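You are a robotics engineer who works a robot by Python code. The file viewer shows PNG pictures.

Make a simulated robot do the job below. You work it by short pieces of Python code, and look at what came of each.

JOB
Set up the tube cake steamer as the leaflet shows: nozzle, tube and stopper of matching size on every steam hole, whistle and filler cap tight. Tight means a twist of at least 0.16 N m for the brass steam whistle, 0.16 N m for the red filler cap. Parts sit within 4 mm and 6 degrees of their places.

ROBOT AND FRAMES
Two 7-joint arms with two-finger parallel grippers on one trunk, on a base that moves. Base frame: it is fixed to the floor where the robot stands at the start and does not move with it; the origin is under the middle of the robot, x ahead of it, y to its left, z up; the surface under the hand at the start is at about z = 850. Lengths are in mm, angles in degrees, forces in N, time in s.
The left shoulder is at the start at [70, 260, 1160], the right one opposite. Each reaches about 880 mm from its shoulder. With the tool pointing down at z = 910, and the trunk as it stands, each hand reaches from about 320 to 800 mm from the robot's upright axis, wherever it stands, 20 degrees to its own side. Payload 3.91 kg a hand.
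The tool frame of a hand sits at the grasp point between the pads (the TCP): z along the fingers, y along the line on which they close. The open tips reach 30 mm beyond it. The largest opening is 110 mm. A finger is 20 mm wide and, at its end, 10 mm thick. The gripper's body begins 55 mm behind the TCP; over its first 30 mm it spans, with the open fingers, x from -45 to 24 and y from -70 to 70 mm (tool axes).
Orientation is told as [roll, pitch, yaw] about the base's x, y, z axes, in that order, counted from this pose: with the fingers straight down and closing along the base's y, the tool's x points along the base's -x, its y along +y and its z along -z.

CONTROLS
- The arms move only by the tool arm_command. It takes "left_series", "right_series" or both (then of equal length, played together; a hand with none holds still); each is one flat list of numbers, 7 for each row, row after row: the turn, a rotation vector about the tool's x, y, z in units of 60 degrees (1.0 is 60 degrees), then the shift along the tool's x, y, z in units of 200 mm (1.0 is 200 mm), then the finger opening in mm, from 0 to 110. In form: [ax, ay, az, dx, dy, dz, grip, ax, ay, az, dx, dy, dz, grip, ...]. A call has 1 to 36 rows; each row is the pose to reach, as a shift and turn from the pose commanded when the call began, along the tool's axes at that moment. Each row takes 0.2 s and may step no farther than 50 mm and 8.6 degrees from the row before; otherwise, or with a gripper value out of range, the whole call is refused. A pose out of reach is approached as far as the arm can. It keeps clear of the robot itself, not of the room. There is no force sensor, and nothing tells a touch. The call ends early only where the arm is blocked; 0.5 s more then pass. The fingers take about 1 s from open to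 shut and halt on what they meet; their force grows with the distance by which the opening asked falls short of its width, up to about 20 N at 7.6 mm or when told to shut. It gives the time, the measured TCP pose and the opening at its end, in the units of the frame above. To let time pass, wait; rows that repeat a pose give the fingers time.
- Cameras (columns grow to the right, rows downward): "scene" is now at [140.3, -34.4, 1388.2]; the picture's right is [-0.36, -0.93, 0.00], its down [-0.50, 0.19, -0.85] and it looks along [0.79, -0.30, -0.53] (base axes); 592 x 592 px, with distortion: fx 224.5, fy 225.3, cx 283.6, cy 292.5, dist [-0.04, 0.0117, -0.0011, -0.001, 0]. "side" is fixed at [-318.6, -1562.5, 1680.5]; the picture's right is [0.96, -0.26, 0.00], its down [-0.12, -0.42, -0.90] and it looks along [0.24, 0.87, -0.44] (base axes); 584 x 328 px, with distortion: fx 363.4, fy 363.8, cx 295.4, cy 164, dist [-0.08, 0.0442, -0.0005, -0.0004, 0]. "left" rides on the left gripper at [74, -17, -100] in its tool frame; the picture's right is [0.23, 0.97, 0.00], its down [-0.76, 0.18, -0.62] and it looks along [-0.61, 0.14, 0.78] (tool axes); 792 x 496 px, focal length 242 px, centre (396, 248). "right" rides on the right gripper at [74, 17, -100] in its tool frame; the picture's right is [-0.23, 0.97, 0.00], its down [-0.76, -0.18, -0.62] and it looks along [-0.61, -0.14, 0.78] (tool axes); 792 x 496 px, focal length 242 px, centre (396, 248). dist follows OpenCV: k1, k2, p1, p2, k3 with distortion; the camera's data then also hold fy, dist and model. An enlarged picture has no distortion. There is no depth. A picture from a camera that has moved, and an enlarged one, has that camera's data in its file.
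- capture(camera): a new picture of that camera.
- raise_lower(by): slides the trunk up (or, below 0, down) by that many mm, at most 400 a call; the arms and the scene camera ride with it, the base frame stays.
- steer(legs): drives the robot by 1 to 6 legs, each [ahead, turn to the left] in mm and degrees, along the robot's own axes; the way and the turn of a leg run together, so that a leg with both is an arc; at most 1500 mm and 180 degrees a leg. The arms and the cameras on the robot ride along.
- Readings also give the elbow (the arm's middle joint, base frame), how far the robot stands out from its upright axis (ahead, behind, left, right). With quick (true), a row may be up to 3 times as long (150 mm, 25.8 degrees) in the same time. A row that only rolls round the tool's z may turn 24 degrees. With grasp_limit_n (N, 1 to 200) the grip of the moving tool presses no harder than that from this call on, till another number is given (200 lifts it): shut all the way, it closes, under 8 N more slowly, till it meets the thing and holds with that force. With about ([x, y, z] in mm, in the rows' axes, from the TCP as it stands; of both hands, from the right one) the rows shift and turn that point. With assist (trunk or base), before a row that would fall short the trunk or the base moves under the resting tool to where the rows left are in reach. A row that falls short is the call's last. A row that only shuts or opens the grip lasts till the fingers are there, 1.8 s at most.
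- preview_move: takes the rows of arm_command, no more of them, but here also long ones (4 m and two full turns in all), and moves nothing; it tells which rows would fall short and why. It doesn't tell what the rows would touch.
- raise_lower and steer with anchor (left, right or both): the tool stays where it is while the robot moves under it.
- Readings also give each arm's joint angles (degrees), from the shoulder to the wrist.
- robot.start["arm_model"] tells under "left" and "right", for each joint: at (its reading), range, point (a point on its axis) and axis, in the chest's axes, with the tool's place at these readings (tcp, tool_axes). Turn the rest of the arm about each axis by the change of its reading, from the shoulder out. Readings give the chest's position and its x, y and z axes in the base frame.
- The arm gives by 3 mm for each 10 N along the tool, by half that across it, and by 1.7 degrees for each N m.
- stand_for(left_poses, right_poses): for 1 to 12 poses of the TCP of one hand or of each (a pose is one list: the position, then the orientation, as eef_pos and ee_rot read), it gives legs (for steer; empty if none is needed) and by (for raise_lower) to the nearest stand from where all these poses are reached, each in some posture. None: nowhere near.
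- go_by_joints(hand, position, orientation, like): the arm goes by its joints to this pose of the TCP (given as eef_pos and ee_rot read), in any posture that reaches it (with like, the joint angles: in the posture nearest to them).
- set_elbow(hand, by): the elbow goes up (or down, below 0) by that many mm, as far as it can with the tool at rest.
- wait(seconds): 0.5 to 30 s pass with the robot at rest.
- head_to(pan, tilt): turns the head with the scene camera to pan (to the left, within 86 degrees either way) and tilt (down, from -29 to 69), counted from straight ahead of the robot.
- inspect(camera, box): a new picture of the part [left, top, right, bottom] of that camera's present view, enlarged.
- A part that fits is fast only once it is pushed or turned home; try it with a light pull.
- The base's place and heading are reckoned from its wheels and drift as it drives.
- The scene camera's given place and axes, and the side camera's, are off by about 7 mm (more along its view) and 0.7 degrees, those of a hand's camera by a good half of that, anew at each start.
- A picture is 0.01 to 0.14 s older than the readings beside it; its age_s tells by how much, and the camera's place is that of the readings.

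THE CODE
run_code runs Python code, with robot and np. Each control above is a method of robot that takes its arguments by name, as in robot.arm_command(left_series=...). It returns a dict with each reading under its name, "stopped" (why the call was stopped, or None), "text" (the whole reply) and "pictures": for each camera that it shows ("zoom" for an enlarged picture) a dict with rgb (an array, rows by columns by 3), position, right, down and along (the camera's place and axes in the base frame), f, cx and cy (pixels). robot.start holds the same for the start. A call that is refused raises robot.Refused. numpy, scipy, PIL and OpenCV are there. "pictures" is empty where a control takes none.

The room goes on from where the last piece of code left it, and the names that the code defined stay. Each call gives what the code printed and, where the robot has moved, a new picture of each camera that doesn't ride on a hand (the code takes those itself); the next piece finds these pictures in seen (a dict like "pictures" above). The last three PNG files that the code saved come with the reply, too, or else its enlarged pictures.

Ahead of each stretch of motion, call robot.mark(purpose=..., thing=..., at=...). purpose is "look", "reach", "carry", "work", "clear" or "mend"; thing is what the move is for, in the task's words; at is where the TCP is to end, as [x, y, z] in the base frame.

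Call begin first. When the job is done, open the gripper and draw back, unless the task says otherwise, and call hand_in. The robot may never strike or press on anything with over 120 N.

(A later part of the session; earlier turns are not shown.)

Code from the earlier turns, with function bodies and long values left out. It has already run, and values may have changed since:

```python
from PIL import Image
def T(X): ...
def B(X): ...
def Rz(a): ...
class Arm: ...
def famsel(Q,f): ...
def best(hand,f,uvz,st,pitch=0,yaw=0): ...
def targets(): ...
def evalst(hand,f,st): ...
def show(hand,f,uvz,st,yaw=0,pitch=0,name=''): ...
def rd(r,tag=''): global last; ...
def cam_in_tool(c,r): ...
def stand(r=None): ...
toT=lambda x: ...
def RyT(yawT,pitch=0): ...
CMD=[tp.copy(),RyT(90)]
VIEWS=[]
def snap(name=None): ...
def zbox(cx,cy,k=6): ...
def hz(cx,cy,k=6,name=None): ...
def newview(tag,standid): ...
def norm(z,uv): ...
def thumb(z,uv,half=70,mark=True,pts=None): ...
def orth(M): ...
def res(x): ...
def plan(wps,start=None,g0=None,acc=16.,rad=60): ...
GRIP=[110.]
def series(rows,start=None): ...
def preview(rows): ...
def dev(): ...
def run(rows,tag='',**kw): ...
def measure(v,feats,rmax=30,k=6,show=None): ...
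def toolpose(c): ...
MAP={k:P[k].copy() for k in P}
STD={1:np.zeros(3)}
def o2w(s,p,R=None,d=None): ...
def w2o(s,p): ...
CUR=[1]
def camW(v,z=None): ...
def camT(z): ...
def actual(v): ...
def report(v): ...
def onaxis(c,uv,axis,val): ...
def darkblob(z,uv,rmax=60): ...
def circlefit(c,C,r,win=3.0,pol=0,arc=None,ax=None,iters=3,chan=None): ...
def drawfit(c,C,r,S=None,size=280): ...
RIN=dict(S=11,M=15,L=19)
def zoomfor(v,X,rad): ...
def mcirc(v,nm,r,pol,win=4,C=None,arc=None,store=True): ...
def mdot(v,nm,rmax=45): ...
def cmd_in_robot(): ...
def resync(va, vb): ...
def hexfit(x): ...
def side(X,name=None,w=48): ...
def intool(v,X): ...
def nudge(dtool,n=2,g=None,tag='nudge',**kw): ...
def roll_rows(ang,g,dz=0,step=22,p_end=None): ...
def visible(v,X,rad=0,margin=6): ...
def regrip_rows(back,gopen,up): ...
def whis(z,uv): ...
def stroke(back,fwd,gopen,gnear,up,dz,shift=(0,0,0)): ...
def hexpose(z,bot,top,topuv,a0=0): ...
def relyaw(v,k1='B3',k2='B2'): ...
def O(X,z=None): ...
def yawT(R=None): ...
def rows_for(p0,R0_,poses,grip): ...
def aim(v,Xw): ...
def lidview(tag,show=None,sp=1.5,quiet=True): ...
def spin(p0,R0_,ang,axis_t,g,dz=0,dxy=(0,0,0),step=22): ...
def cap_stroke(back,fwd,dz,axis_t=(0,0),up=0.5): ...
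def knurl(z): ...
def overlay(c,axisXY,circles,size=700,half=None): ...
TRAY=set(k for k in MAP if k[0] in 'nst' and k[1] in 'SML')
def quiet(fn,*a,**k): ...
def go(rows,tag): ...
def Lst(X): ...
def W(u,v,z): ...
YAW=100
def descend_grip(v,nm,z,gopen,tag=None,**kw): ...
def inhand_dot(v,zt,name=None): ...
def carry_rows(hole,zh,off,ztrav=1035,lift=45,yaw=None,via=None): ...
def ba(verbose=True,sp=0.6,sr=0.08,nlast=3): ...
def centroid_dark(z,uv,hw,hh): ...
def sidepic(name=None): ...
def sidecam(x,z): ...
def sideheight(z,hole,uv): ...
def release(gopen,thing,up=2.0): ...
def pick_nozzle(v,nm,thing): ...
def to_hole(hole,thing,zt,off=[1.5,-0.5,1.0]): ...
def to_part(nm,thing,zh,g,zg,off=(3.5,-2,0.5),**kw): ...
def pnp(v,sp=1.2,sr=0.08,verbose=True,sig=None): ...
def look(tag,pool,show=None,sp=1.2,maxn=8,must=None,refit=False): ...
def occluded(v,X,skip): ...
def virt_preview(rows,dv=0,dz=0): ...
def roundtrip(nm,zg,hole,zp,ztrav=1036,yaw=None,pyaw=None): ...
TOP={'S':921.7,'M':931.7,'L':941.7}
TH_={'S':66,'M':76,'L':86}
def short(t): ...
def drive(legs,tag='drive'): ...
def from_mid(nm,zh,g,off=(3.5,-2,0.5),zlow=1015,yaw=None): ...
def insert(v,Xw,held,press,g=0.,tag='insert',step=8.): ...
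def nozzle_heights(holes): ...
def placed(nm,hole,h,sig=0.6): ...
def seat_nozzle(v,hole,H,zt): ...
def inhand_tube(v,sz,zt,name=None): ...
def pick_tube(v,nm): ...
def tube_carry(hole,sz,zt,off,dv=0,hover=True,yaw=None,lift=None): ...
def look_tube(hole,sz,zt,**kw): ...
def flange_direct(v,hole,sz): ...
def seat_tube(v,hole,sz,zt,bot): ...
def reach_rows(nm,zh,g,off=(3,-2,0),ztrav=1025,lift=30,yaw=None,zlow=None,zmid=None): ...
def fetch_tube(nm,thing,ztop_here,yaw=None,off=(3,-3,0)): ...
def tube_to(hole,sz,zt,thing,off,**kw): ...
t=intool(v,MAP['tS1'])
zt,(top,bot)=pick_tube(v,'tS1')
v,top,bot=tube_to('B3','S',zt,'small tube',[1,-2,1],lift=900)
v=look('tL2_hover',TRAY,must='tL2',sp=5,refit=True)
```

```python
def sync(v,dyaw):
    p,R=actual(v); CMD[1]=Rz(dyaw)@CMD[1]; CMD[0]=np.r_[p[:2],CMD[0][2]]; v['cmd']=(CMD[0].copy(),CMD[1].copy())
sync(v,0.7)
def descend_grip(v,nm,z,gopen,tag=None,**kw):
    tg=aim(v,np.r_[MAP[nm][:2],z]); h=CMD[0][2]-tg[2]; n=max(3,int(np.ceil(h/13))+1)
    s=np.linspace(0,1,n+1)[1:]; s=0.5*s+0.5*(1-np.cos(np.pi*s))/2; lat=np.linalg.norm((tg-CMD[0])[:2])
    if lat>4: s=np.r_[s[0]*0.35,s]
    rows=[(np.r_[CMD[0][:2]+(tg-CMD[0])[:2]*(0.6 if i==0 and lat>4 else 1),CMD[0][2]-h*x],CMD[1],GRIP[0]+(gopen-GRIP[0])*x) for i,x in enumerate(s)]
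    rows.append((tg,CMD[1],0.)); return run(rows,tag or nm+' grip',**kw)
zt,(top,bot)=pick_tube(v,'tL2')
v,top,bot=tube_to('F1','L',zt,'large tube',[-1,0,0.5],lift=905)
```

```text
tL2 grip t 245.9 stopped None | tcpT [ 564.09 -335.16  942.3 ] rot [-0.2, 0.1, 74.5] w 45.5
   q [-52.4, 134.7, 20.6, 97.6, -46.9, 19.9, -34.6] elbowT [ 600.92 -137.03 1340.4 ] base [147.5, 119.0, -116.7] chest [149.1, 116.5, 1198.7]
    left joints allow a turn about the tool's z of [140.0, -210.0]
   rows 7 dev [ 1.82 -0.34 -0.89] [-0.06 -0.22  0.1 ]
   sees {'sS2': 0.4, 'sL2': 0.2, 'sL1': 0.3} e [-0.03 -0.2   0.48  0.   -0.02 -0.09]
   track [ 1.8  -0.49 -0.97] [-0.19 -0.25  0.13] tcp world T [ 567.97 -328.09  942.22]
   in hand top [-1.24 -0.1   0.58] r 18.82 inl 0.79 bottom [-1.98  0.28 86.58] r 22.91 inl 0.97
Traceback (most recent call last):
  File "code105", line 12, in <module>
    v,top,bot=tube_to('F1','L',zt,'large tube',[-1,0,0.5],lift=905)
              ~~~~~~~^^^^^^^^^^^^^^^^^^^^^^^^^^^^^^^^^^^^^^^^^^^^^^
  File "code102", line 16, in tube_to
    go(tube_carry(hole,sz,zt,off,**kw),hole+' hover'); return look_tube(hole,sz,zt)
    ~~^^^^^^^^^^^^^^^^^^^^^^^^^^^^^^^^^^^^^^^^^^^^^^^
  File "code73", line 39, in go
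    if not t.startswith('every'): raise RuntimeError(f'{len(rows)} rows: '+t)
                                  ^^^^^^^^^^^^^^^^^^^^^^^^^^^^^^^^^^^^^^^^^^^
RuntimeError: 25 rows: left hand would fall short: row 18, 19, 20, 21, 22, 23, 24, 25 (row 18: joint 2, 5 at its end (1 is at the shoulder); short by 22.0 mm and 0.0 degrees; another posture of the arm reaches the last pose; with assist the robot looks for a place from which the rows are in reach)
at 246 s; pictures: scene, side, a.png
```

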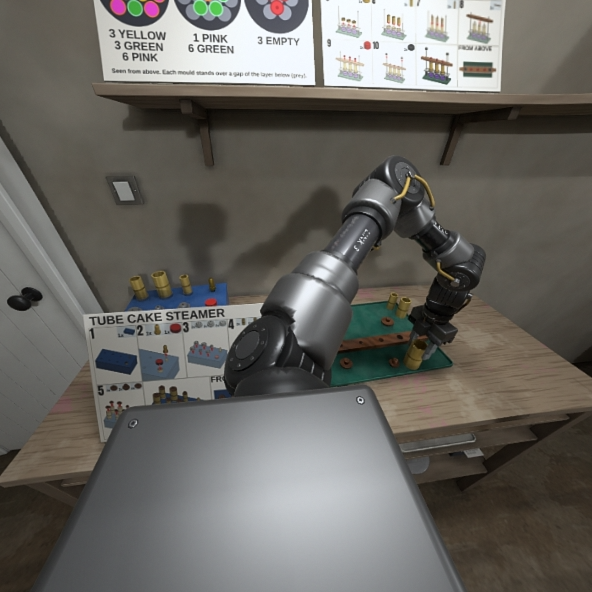

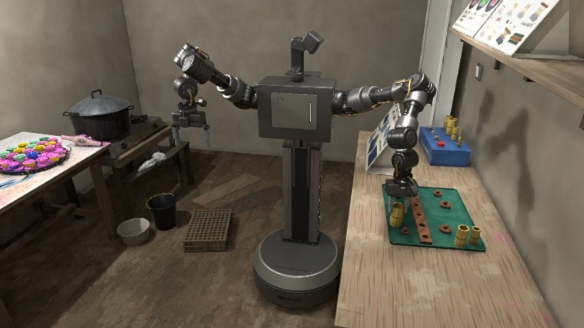

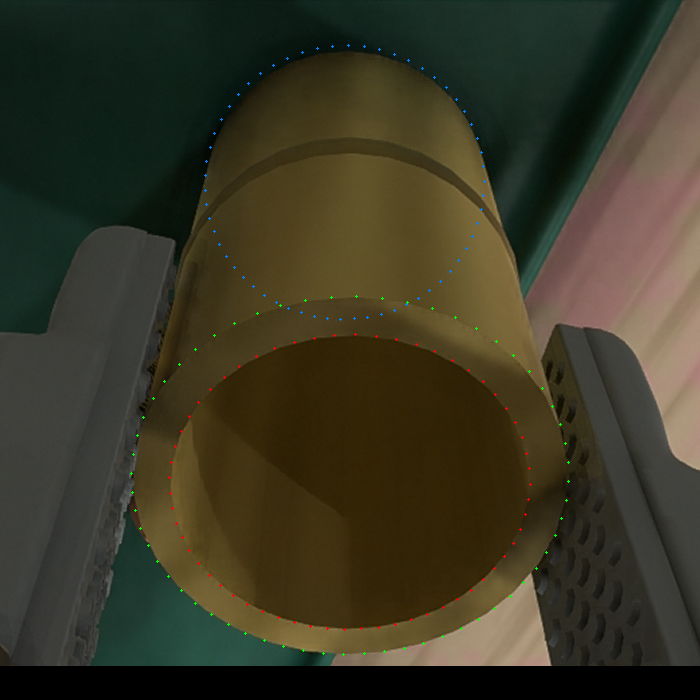

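```python
def tube_carry(hole,sz,zt,off,dv=0,hover=True,yaw=None,lift=None,u1=740,u2=822,zb=990,yaw1=None):
    Hh=TH_[sz]+zt; ztrav=zb+Hh; zh=965.7+7+Hh; c=T(o2w(CUR[0],CMD[0])); yaw=YAW if yaw is None else yaw
    tg=O(MAP['n'+hole],zh)-B(off)-B([0,dv,0])
    wps=[dict(p=np.r_[CMD[0][:2],(lift or 965)+Hh],g=0,v=36,r=18),dict(p=W(max(u1,c[0]),-10,ztrav-12),R=RyT(yaw if yaw1 is None else yaw1)),dict(p=W(u2,305,ztrav),R=RyT(yaw),r=80),dict(p=np.r_[tg[:2],ztrav],r=12)]
    if hover: wps.append(dict(p=tg,v=16))
    return plan(wps,g0=0)
for yaw in (70,100,130,160):
    for u1,u2 in ((740,822),(820,835)):
        for zb in (982,990):
            print(yaw,u1,u2,zb,preview(tube_carry('F1','L',zt,[-1,0,.5],lift=905,yaw=yaw,u1=u1,u2=u2,zb=zb))[:130])
```

```text
70 740 822 982 every row is in reach
70 740 822 990 left hand would fall short: row 18, 19, 20, 21, 22, 23, 24, 25 (row 18: joint 2, 5 at its end (1 is at the shoulder); short by 22.
70 820 835 982 every row is in reach
70 820 835 990 every row is in reach
100 740 822 982 every row is in reach
100 740 822 990 left hand would fall short: row 18, 19, 20, 21, 22, 23, 24, 25 (row 18: joint 2, 5 at its end (1 is at the shoulder); short by 22.
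100 820 835 982 every row is in reach
100 820 835 990 every row is in reach
130 740 822 982 left hand would fall short: row 19, 20, 21, 22, 23, 24, 25 (row 19: joint 2, 5 at its end (1 is at the shoulder); short by 42.0 mm
130 740 822 990 left hand would fall short: row 18, 19, 20, 21, 22, 23, 24, 25 (row 18: joint 2, 5 at its end (1 is at the shoulder); short by 22.
130 820 835 982 every row is in reach
130 820 835 990 every row is in reach
160 740 822 982 left hand would fall short: row 19, 20, 21, 22, 23, 24, 25 (row 19: joint 2, 5 at its end (1 is at the shoulder); short by 42.0 mm
160 740 822 990 left hand would fall short: row 18, 19, 20, 21, 22, 23, 24, 25 (row 18: joint 2, 5 at its end (1 is at the shoulder); short by 22.
160 820 835 982 every row is in reach
160 820 835 990 every row is in reach
at 246 s; pictures: scene, side
```

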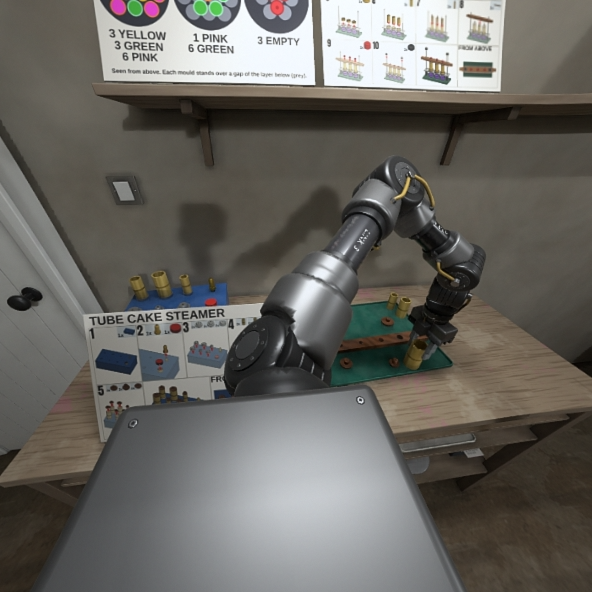

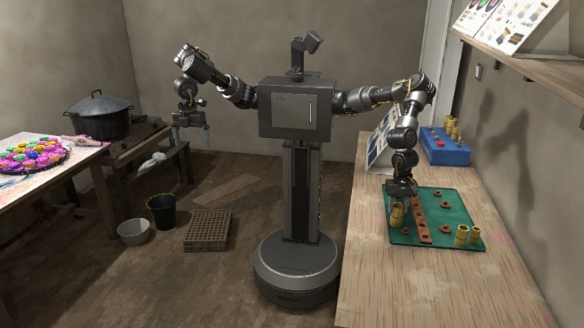

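```python
import inspect
print(zt, GRIP, T(CMD[0]) if isinstance(CMD,(list,tuple)) else CMD)
```

```text
0.575115528715969 [0.0] [ 562.27 -334.82  943.19]
at 246 s; pictures: none, as the robot has not moved
```

```python
v,top,bot=tube_to('F1','L',zt,'large tube',[-1,0,0.5],lift=905,u1=820,u2=832,zb=984)
```

```text
F1 hover t 251.6 stopped None | tcpT [ 788.82  544.24 1056.6 ] rot [-0.1, 0.0, 74.0] w 45.5
   q [53.3, 144.2, -142.6, 55.9, -25.6, 61.3, -143.5] elbowT [ 578.66  349.91 1358.1 ] base [147.5, 119.0, -116.7] chest [150.8, 117.9, 1199.2]
    left joints allow a turn about the tool's z of [30.0, -360.0]
   rows 26 dev [-4.34  0.54 -2.18] [ 0.02 -0.1   0.3 ]
   sees {'tB1': 0.7, 'nF2': 11.1} e [-0.1  -1.31  1.16  0.01  0.01 -0.07]
   track [-2.55  1.55 -1.63] [0.08 0.   0.15] tcp world T [ 788.07  554.1  1057.14]
   nozzle in tool [ 1.92 -1.24 91.31]
   in hand top [-1.31 -0.09  0.58] r 18.83 inl 0.97 bottom [-2.07  0.19 86.58] r 22.94 inl 0.85
at 252 s; pictures: scene, side, b.png, c.png, a.png
```

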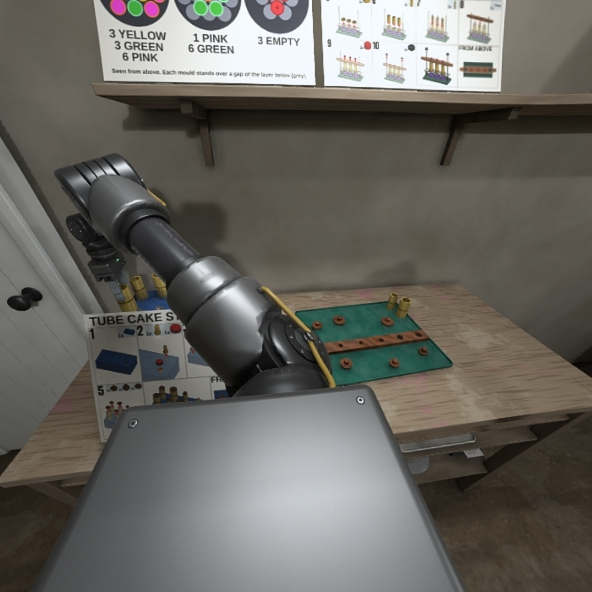

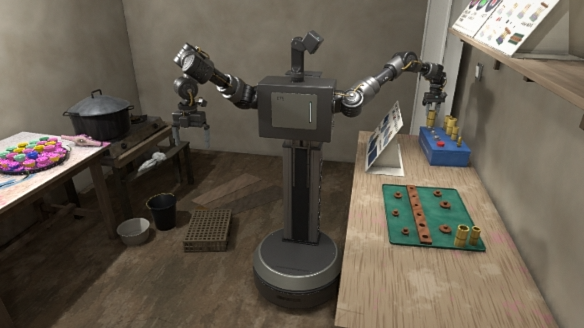

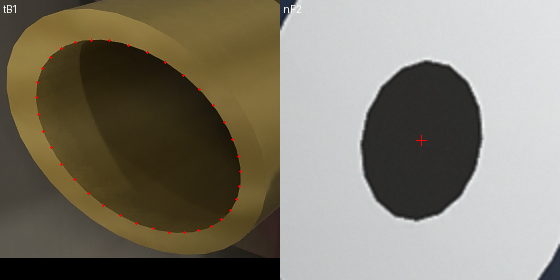

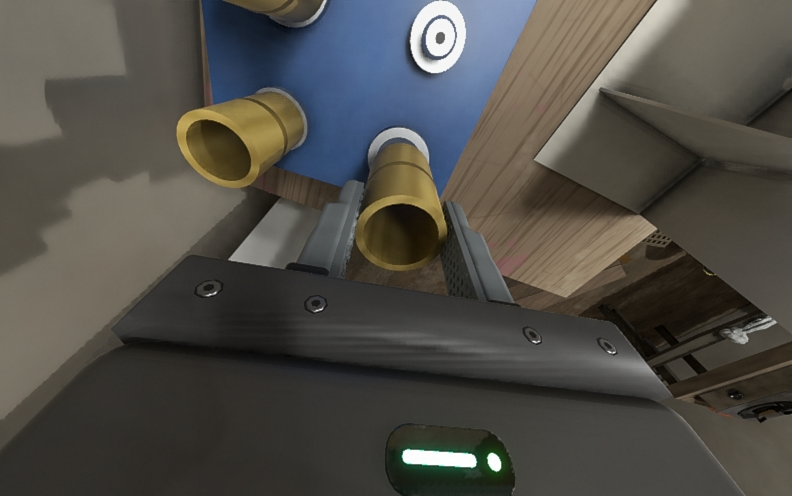

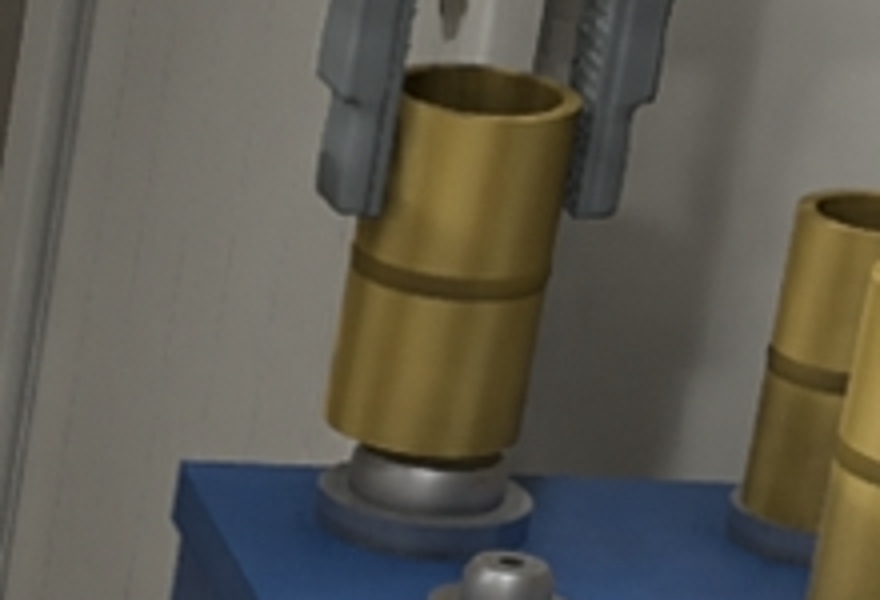

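```python
v=seat_tube(v,'F1','L',zt,bot)
```

```text
flange by map [  1.94  -1.23 102.31] direct [  2.53  -2.16 102.31] r 25.13 inl 0.52
   shift [  2.82  -3.97 -15.74]
insert t 252.9 stopped None | tcpT [ 791.98  541.23 1039.7 ] rot [-0.2, 0.0, 74.0] w 45.5
   q [54.5, 143.6, -142.5, 56.8, -25.5, 59.1, -142.7] elbowT [ 582.12  352.62 1348.8 ] base [147.5, 119.0, -116.7] chest [149.5, 116.2, 1200.2]
    left joints allow a turn about the tool's z of [30.0, -360.0]
   rows 5 dev [-4.    1.5  -1.83] [ 0.04 -0.2   0.3 ]
   sees {'tB1': 0.9, 'nF2': 10.2} e [ 0.26 -1.99  0.22  0.03  0.02 -0.09]
   track [-2.57  0.21  0.38] [ 0.09 -0.15  0.16] tcp world T [ 790.92  548.81 1041.91]
   in hand top [-1.3  -0.09  0.58] r 18.83 inl 0.97 bottom [-0.42 -0.42 86.58] r 25.09 inl 1.00
   flange in tool [-3.83  0.82 87.09] gap 0.51
at 253 s; pictures: scene, side, a.png
```

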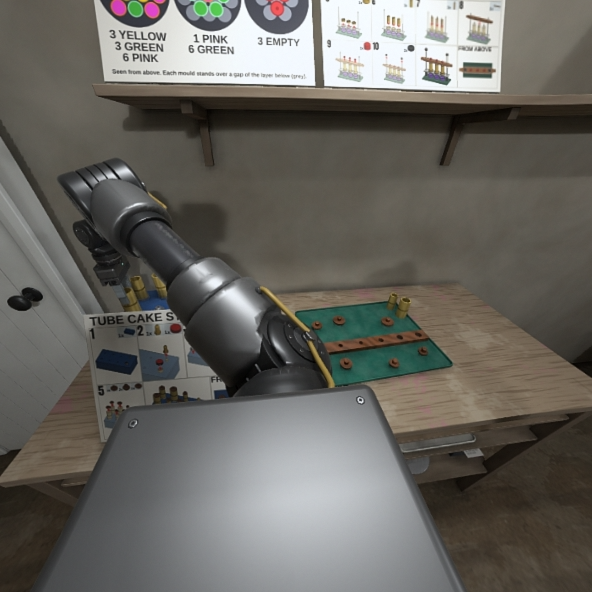

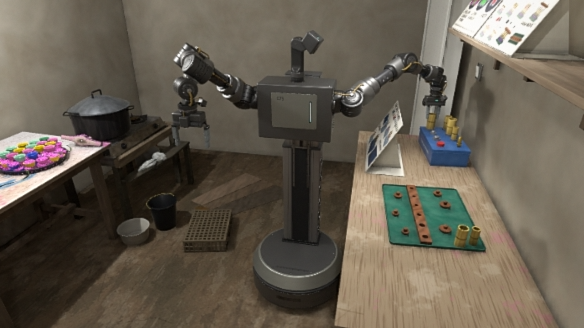

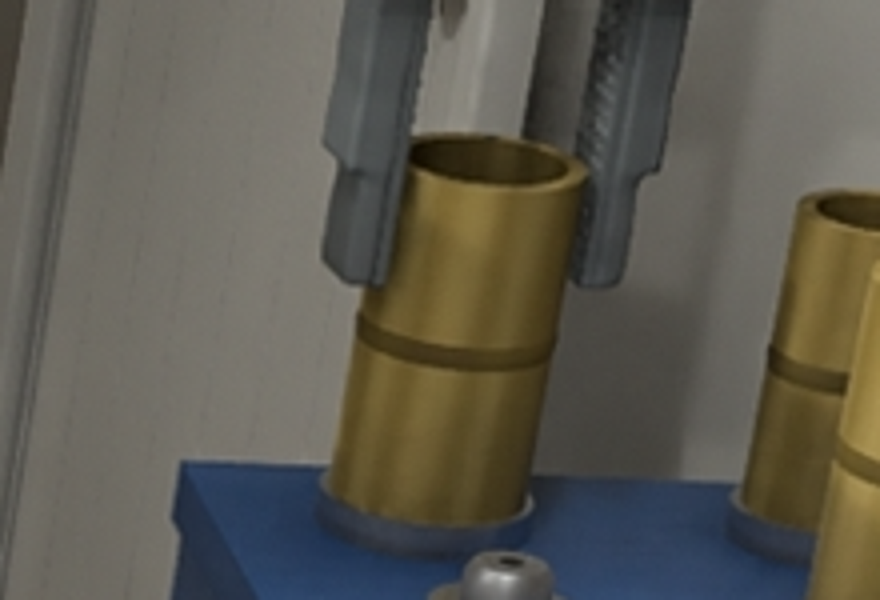

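```python
release(58,'large tube')
robot.mark(purpose='reach',thing='small tube',at=Lst(O(MAP['tS2'],TOP['S']+2)))
rows=plan([dict(p=np.r_[CMD[0][:2],1086],v=32,r=12),dict(p=W(815,305,1070),r=80),dict(p=W(790,30,1035),R=RyT(55),g=46)])
go(rows,'mid')
sidepic('a.png')
```

```text
open t 253.7 stopped None | tcpT [ 791.13  541.59 1042.5 ] rot [-0.2, 0.0, 74.0] w 58.1
   q [54.3, 143.8, -142.5, 56.9, -25.5, 59.3, -142.8] elbowT [ 581.63  353.61 1348.9 ] base [147.5, 119.0, -116.7] chest [149.9, 116.1, 1200.1]
    left joints allow a turn about the tool's z of [30.0, -360.0]
   rows 1 dev [-4.85  1.87 -1.03] [ 0.04 -0.2   0.3 ]
mid t 257.6 stopped None | tcpT [ 787.84   23.73 1034.1 ] rot [-0.1, -0.1, 29.0] w 45.8
   q [5.9, 138.3, -71.8, 108.8, -20.8, 30.5, -121.2] elbowT [ 616.08  113.52 1460.  ] base [147.5, 119.0, -116.7] chest [150.5, 118.3, 1197.8]
    left joints allow a turn about the tool's z of [60.0, -310.0]
   rows 16 dev [-0.86  2.58 -0.9 ] [ 0.02 -0.14  0.3 ]
at 258 s; pictures: scene, side, a.png
```

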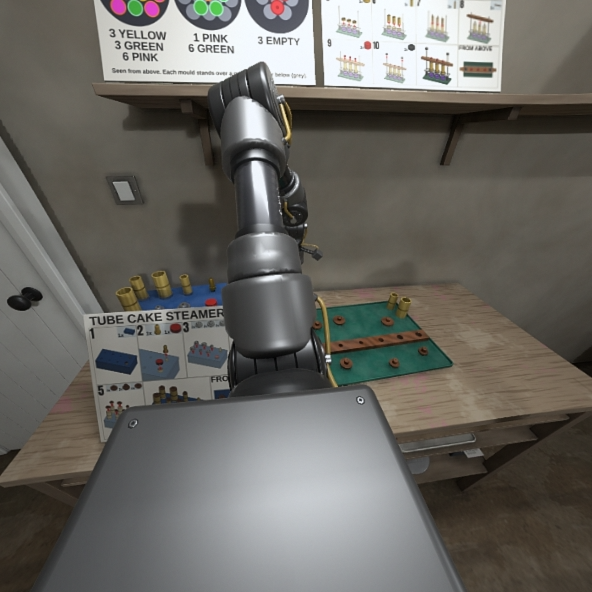

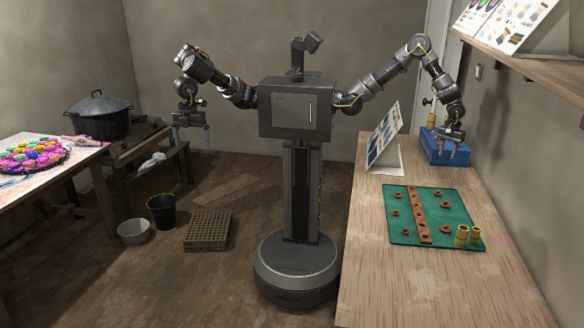

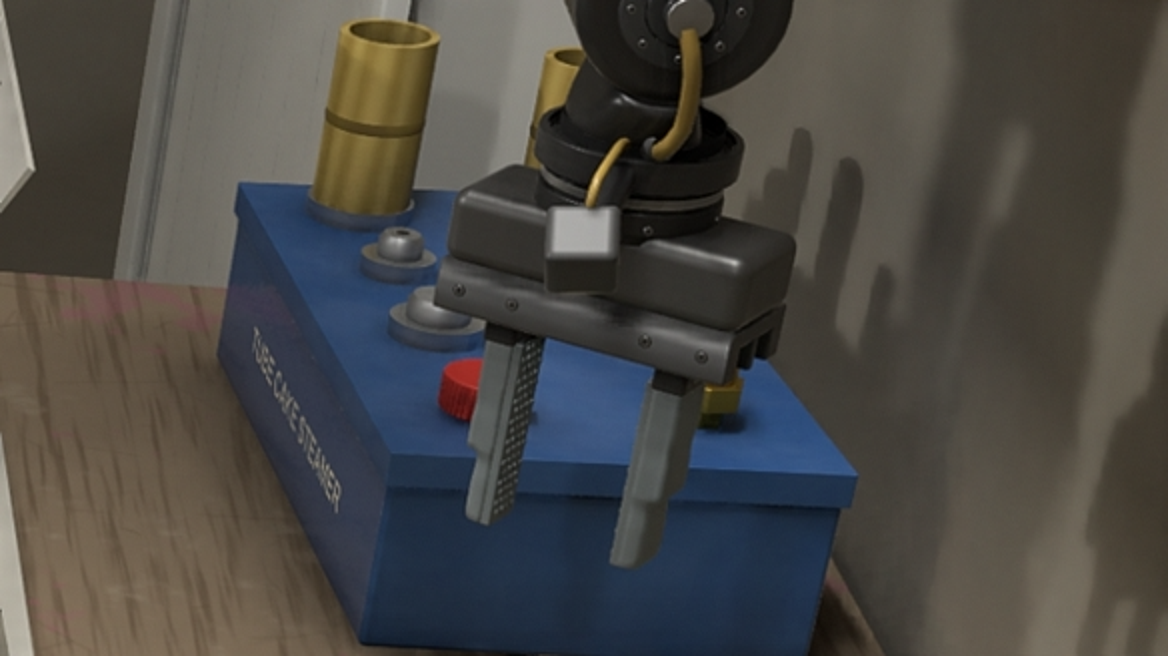

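```python
print({k:T(MAP[k]).round(1) for k in TRAY})
def vp(wps,start,dv):
    # start given in world table coords
    return virt_preview(plan(wps,start=start),dv)
for dv in (-90,-100,-110):
    s=(CMD[0]+B([0,dv,0]),CMD[1])
    for nm,yaw,hole in (('tS2',20,'F2'),('tM2',70,'F3'),('tM2',100,'F3')):
        sz=nm[1]; tg=O(MAP[nm],TOP[sz]+2); Hh=TH_[sz]
        w=[dict(p=np.r_[tg[:2],1000],R=RyT(yaw),r=25),dict(p=tg,r=0),dict(p=np.r_[tg[:2],tg[2]+40],r=18)]
        a=vp(w,s,dv)
        print(dv,nm,yaw,a[:150])
```

```text
{'sM2': array([ 584.8, -120.8,  884.2]), 'sL2': array([ 751.2, -339.3,  884. ]), 'sM1': array([759.4, -71. , 884.2]), 'sS1': array([ 568.3, -268. ,  884. ]), 'tM2': array([ 790.9, -416.4,  931.8]), 'tS2': array([ 838.8, -398.4,  921.7]), 'sL1': array([ 778. , -159.4,  884. ]), 'sS2': array([ 600.5, -385.9,  884. ])}
-90 tS2 20 every row is in reach
-90 tM2 70 every row is in reach
-90 tM2 100 every row is in reach
-100 tS2 20 every row is in reach
-100 tM2 70 every row is in reach
-100 tM2 100 every row is in reach
-110 tS2 20 every row is in reach
-110 tM2 70 every row is in reach
-110 tM2 100 every row is in reach
at 258 s; pictures: scene, side
```

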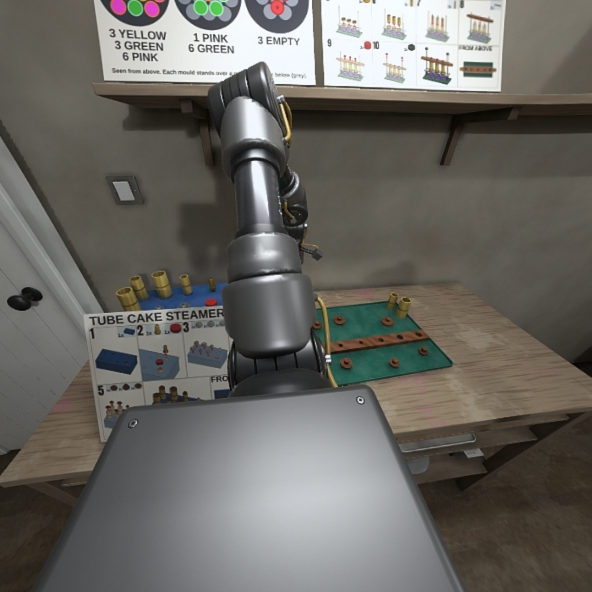

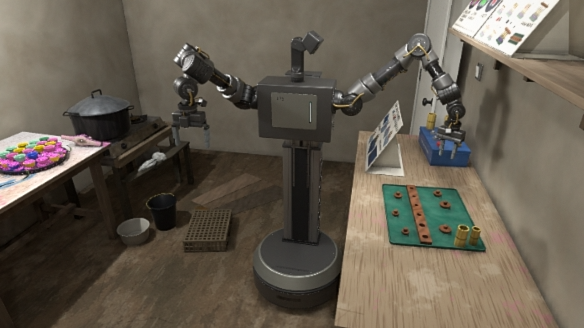

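```python
for dv in (-80,-90,-100):
    s=(CMD[0]+B([0,dv,0]),CMD[1])
    for hole,zt_,zl in (('F2',1056,1018),('F2',1090,1055),('F3',1100,1065)):
        tg=O(MAP[hole],zt_)
        w=[dict(p=W(822,305,zt_),R=RyT(100),r=80),dict(p=tg,r=12),dict(p=np.r_[tg[:2],zl])]
        print(dv,hole,zt_,vp(w,s,dv)[:150])
    tg=O(MAP['tS2'],924)
    print(dv,vp([dict(p=np.r_[tg[:2],1000],R=RyT(20),r=25),dict(p=tg,r=0),dict(p=np.r_[tg[:2],1031],r=18)],s,dv)[:200])
```

```text
-80 F2 1056 every row is in reach
-80 F2 1090 every row is in reach
-80 F3 1100 every row is in reach
-80 left hand would fall short: row 11 (row 11: joint 1 at its end (1 is at the shoulder); short by 18.0 mm and 0.0 degrees; another posture of the arm reaches the last pose; with assist the robot looks f
-90 F2 1056 every row is in reach
-90 F2 1090 every row is in reach
-90 F3 1100 every row is in reach
-90 left hand would fall short: row 11 (row 11: joint 1 at its end (1 is at the shoulder); short by 7.0 mm and 0.0 degrees; another posture of the arm reaches the last pose; with assist the robot looks fo
-100 F2 1056 every row is in reach
-100 F2 1090 every row is in reach
-100 F3 1100 every row is in reach
-100 every row is in reach
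at 258 s; pictures: scene, side
```

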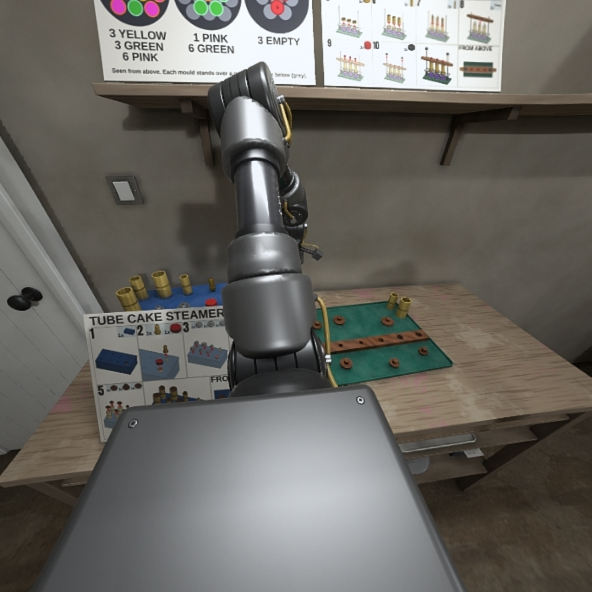

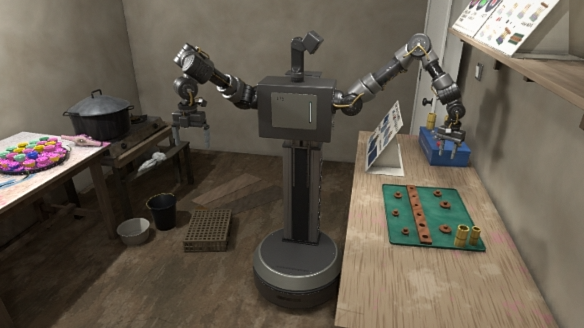

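```python
drive([[105,0]])
go(from_mid('tS2',TOP['S']+50,46,off=(3,-3,0),yaw=20,zlow=1015),'tS2 hover')
v=look('tS2_hover',TRAY,'a.png',sp=5,must='tS2',refit=True); print('   target in tool',intool(v,MAP['tS2'])); Image.fromarray(v['rgb']).save('b.png')
```

```text
drive t 259.5 stopped None | tcpT [ 788.41  -75.6  1034.3 ] rot [-0.2, -0.1, 29.2] w 45.8
   q [5.9, 138.3, -71.9, 108.8, -20.8, 30.5, -121.2] elbowT [ 616.97   16.02 1461.  ] base [100.0, 25.9, -116.6] chest [105.6, 25.4, 1198.8]
   stand [  78.17   67.53  -90.3  1198.8 ] dev [ 0.13  3.79 -0.7 ] [-0.03 -0.22  0.4 ] est diff [-2.55 -3.1  -1.14]
tS2 hover t 262.3 stopped None | tcpT [ 833.36 -402.19  969.4 ] rot [-0.2, -0.4, -6.0] w 45.8
   q [-56.3, 132.6, -19.3, 57.2, -11.1, 54.3, -128.6] elbowT [ 626.1  -223.42 1311.8 ] base [100.0, 25.9, -116.6] chest [103.1, 24.7, 1198.2]
    left joints allow a turn about the tool's z of [80.0, -340.0]
   rows 12 dev [ 2.01  2.37 -2.3 ] [-0.05 -0.44  0.3 ]
   sees {'tS2': 0.0, 'tM2': 0.1, 'sL2': 0.2, 'sL1': 0.4, 'sM1': 0.4} e [ 0.    0.    0.51  0.06  0.01 -0.  ]
   track [ 0.79  2.11 -0.51] [-0.02 -0.35  0.48] tcp world T [ 837.37 -395.08  971.19]
   target in tool [-1.31 -4.39 49.51]
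at 262 s; pictures: scene, side, a.png, b.png
```

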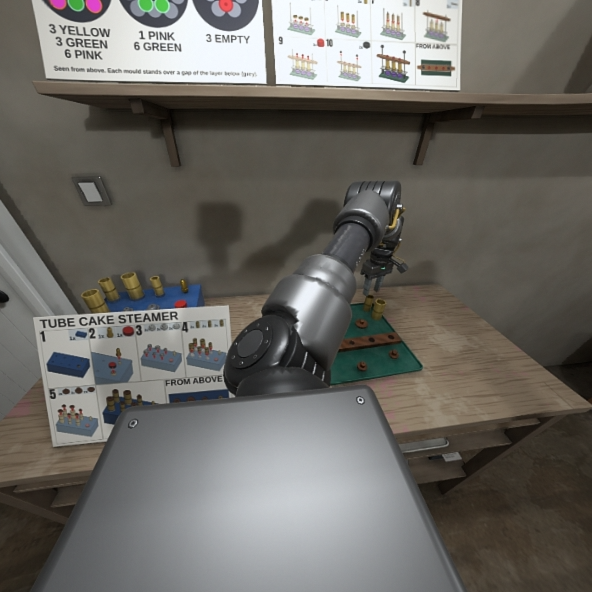

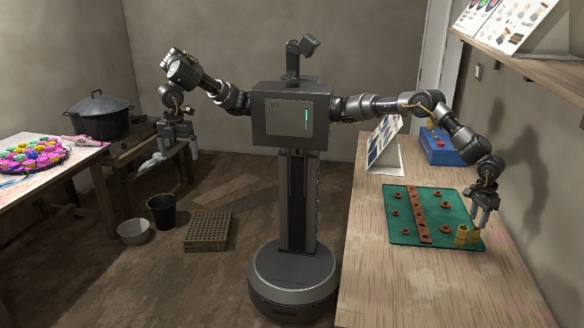

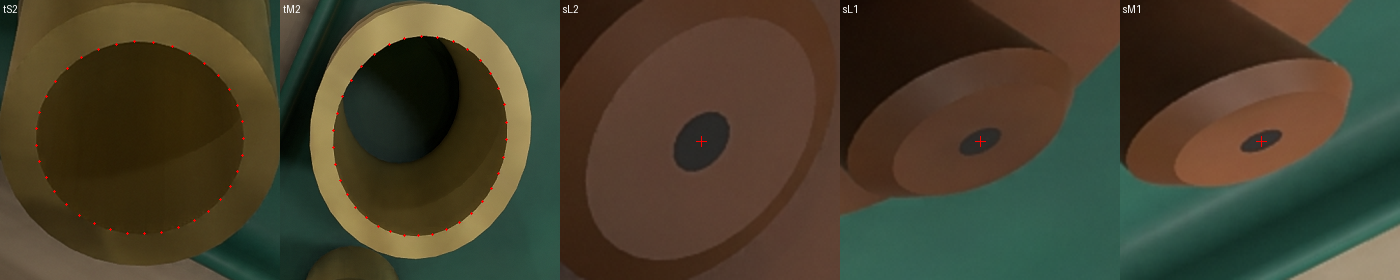

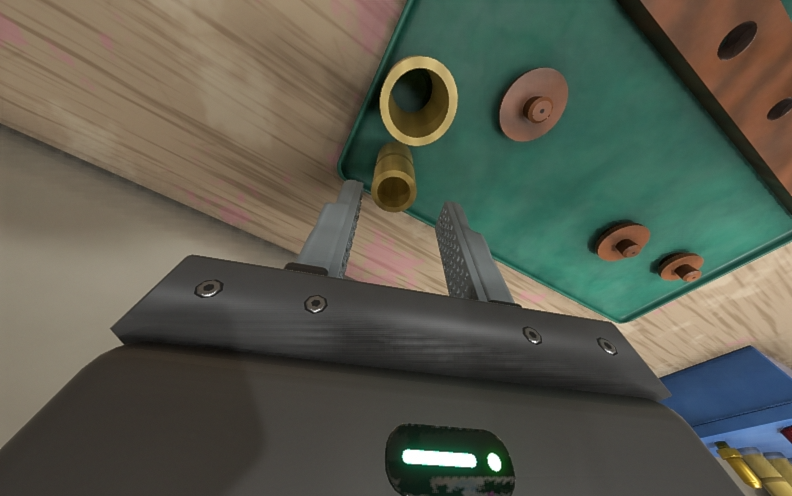

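```python
zt,(top,bot)=pick_tube(v,'tS2')
for kw in (dict(lift=945,u1=800,u2=822,zb=990,yaw1=65),dict(lift=945,u1=800,u2=830,zb=984,yaw1=65)):
    rows=tube_carry('F2','S',zt,[-1,0,0.5],**kw); print(len(rows),preview(rows)[:300])
```

```text
tS2 grip t 264.3 stopped None | tcpT [ 837.56 -403.02  923.4 ] rot [0.0, -0.2, -5.9] w 28.8
   q [-64.7, 130.7, -14.8, 53.3, -8.2, 52.6, -126.8] elbowT [ 635.03 -237.19 1272.7 ] base [100.0, 25.9, -116.6] chest [103.4, 24.7, 1198.2]
    left joints allow a turn about the tool's z of [60.0, -320.0]
   rows 7 dev [ 3.13  5.21 -0.81] [ 0.07 -0.19  0.4 ]
   sees {'tM2': 0.5, 'sL2': 0.4, 'sL1': 1.3} e [0.42 1.54 0.12 0.01 0.02 0.17]
   track [ 2.42  4.73 -0.15] [ 0.07 -0.23  0.45] tcp world T [ 842.08 -396.11  924.06]
   in hand top [2.   0.   2.36] r 10.91 inl 0.85 bottom [ 2.7   0.61 68.36] r 16.32 inl 0.51
25 every row is in reach
25 every row is in reach
at 264 s; pictures: scene, side, a.png
```

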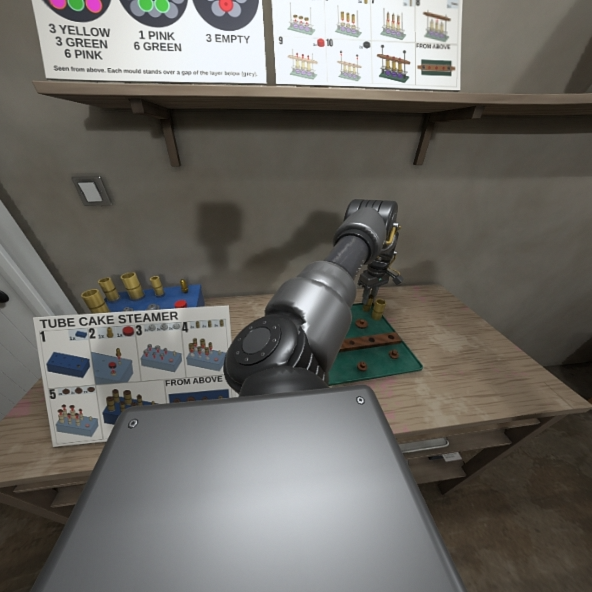

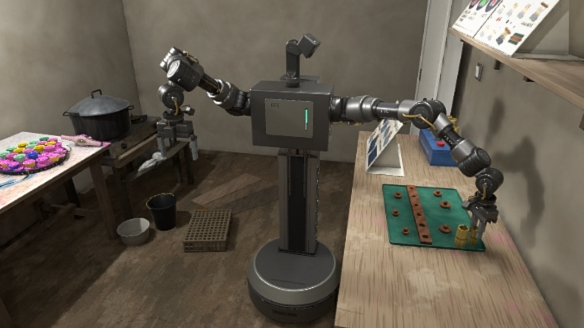

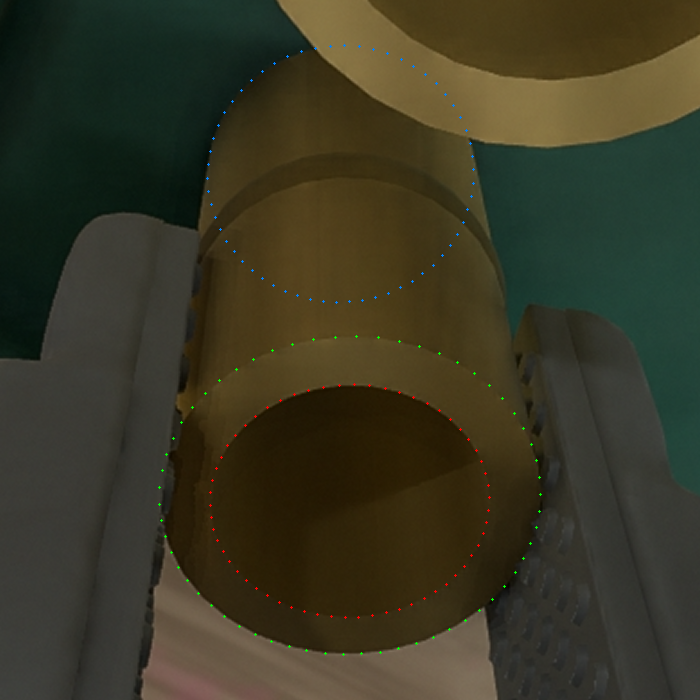

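```python
v,top,bot=tube_to('F2','S',zt,'small tube',[-1,0,0.5],lift=945,u1=800,u2=822,zb=990,yaw1=65)
```

```text
F2 hover t 269.9 stopped None | tcpT [ 793.87  466.09 1039.1 ] rot [-0.3, 0.0, 74.1] w 28.8
   q [59.8, 141.6, -147.8, 46.0, -27.1, 65.0, -146.9] elbowT [ 590.05  257.82 1320.1 ] base [100.0, 25.8, -116.6] chest [103.2, 24.8, 1198.4]
    left joints allow a turn about the tool's z of [20.0, -350.0]
   rows 25 dev [-2.64 -0.09 -1.46] [ 0.05 -0.3   0.4 ]
   sees {'tB2': 0.6, 'nF3': 2.8} e [-3.05  0.91  2.17 -0.04  0.01  0.01]
   track [-5.6   0.27  1.58] [-0.04 -0.27  0.4 ] tcp world T [ 793.13  473.67 1042.13]
   nozzle in tool [ 0.99 -4.14 76.17]
   in hand top [1.93 0.02 2.36] r 10.93 inl 0.99 bottom [ 1.93  0.11 68.36] r 15.19 inl 0.79
at 270 s; pictures: scene, side, b.png, c.png, a.png
```

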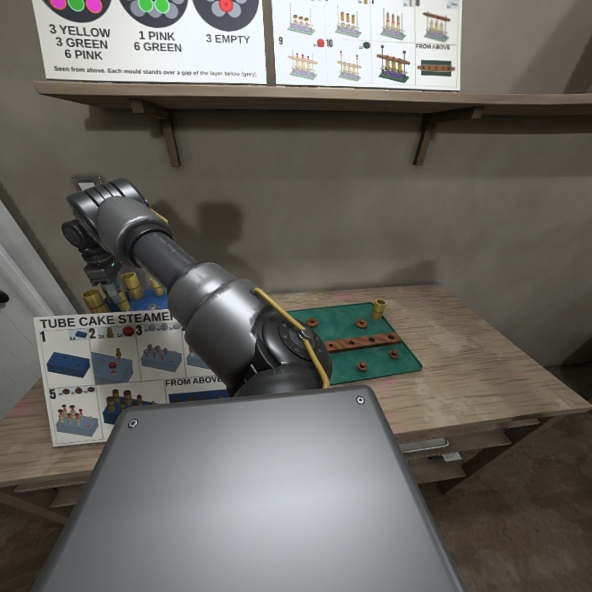

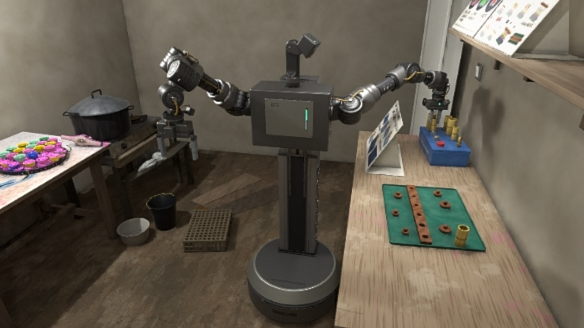

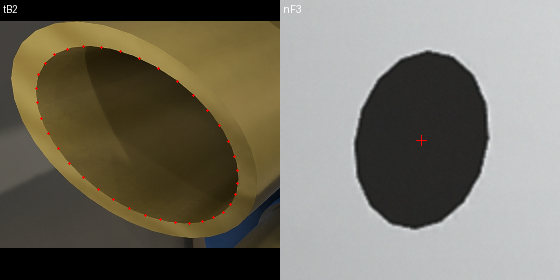

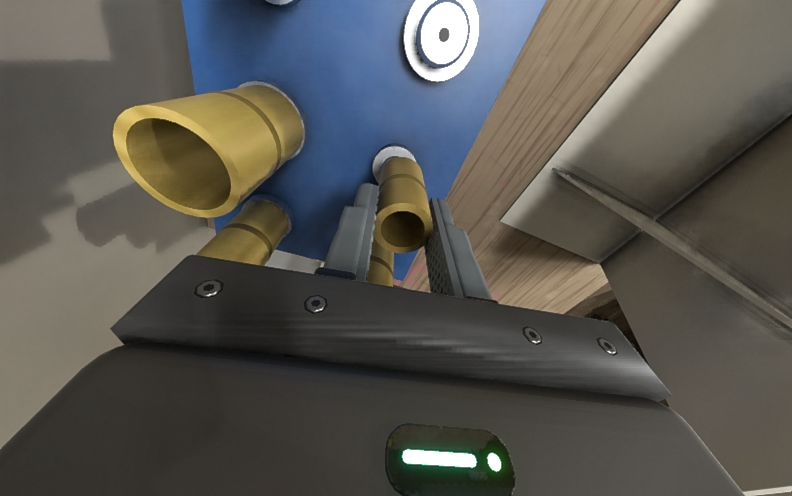

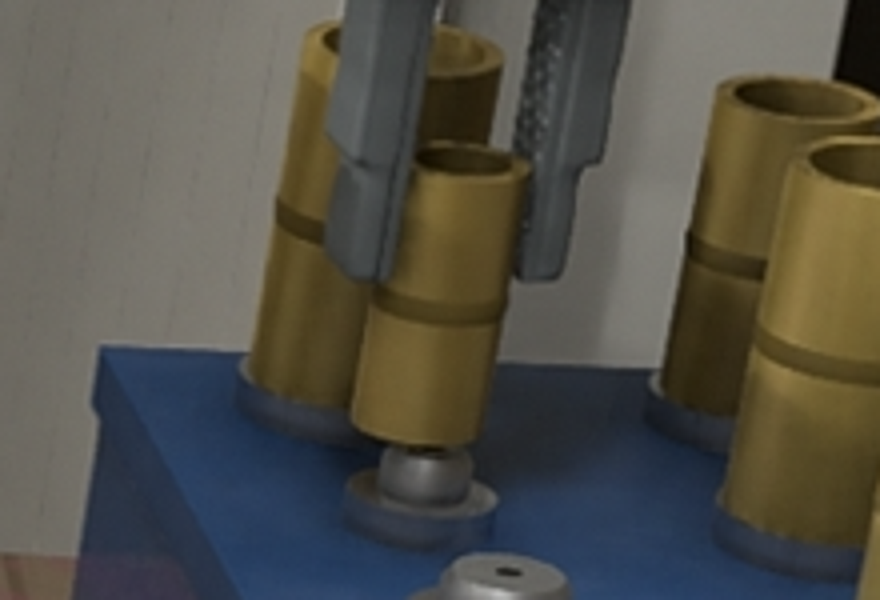

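```python
v=seat_tube(v,'F2','S',zt,bot)
```

```text
flange by map [ 0.97 -4.09 87.17] direct [ 0.53 -4.53 87.17] r 17.29 inl 1.00
   shift [  4.3    2.04 -18.8 ]
insert t 271.2 stopped None | tcpT [ 796.61  469.56 1021.  ] rot [-0.5, 0.2, 74.1] w 28.8
   q [64.9, 140.0, -146.9, 39.9, -37.5, 64.8, -156.0] elbowT [ 598.56  261.58 1293.4 ] base [100.0, 25.8, -116.6] chest [104.3, 25.5, 1198.3]
    left joints allow a turn about the tool's z of [10.0, -340.0]
   rows 5 dev [-4.19  1.34  0.74] [-0.11 -0.53  0.4 ]
   sees {'tB2': 0.3, 'nF3': 3.6} e [-1.73  1.47  1.78  0.02  0.01 -0.06]
   track [-6.91  0.92  4.12] [-0.09 -0.54  0.43] tcp world T [ 796.11  476.37 1024.38]
   in hand top [1.89 0.02 2.36] r 10.93 inl 1.00 bottom [ 1.86  0.1  68.36] r 15.04 inl 1.00
   flange in tool [ 2.98 -0.43 69.42] gap 1.06
at 271 s; pictures: scene, side, a.png
```

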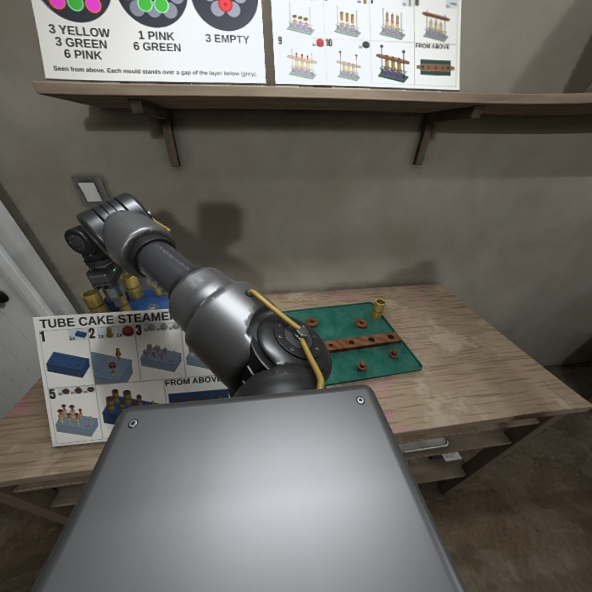

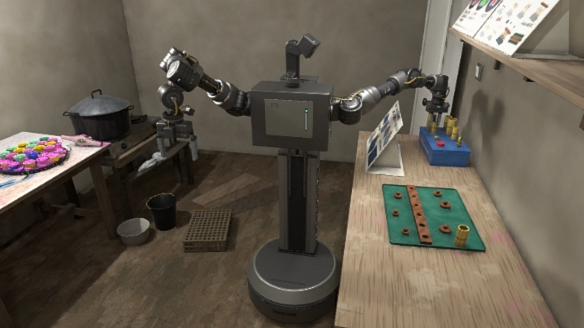

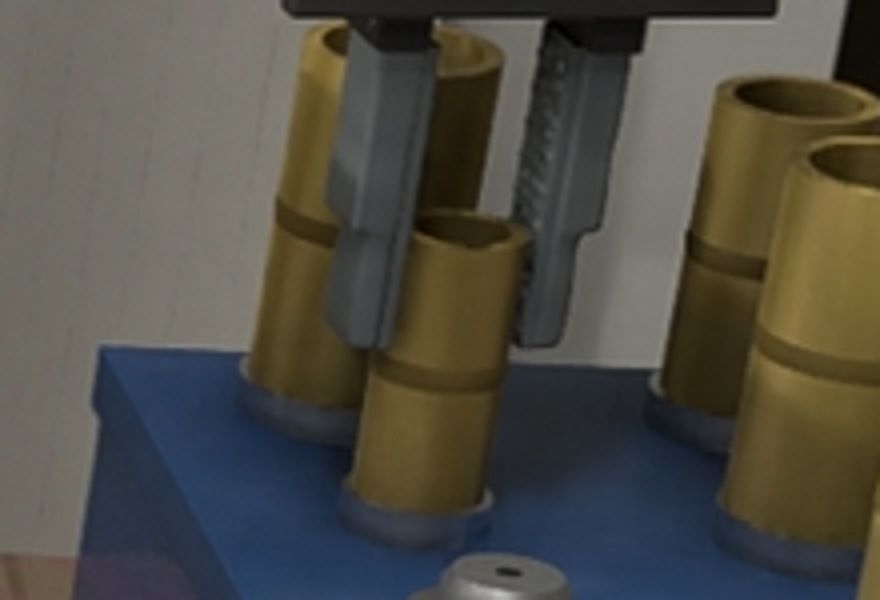

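```python
release(42,'small tube')
v=fetch_tube('tM2','medium tube',1021,yaw=90,off=(2,1,0))
sidepic('a.png')
```

```text
open t 272.1 stopped None | tcpT [ 797.72  468.44 1021.5 ] rot [-0.1, 0.1, 74.1] w 42.6
   q [64.9, 139.6, -147.5, 39.6, -37.4, 65.3, -155.9] elbowT [ 599.    259.34 1292.3 ] base [100.0, 25.9, -116.5] chest [103.4, 25.6, 1198.4]
    left joints allow a turn about the tool's z of [10.0, -340.0]
   rows 1 dev [-3.08  0.22 -0.76] [-0.08 -0.12  0.4 ]
tM2 hover t 277.5 stopped None | tcpT [ 785.73 -423.62  971.5 ] rot [-0.2, 0.0, 64.1] w 53.6
   q [-54.7, 131.0, -0.2, 61.4, -38.9, 46.2, -73.1] elbowT [ 624.45 -221.89 1319.8 ] base [100.0, 25.8, -116.6] chest [104.7, 24.8, 1199.1]
    left joints allow a turn about the tool's z of [160.0, -270.0]
   rows 25 dev [ 2.15  1.18 -2.2 ] [ 0.  -0.2  0.4]
   sees {'tM2': 0.2, 'sL2': 0.5, 'sS2': 0.6} e [-1.63  0.08  0.14 -0.01 -0.    0.05]
   track [ 0.83  2.11 -1.13] [-0.12 -0.1   0.39] tcp world T [ 789.7  -415.49  972.57]
   target in tool [ 1.03 -1.09 40.71]
at 278 s; pictures: scene, side, b.png, a.png
```

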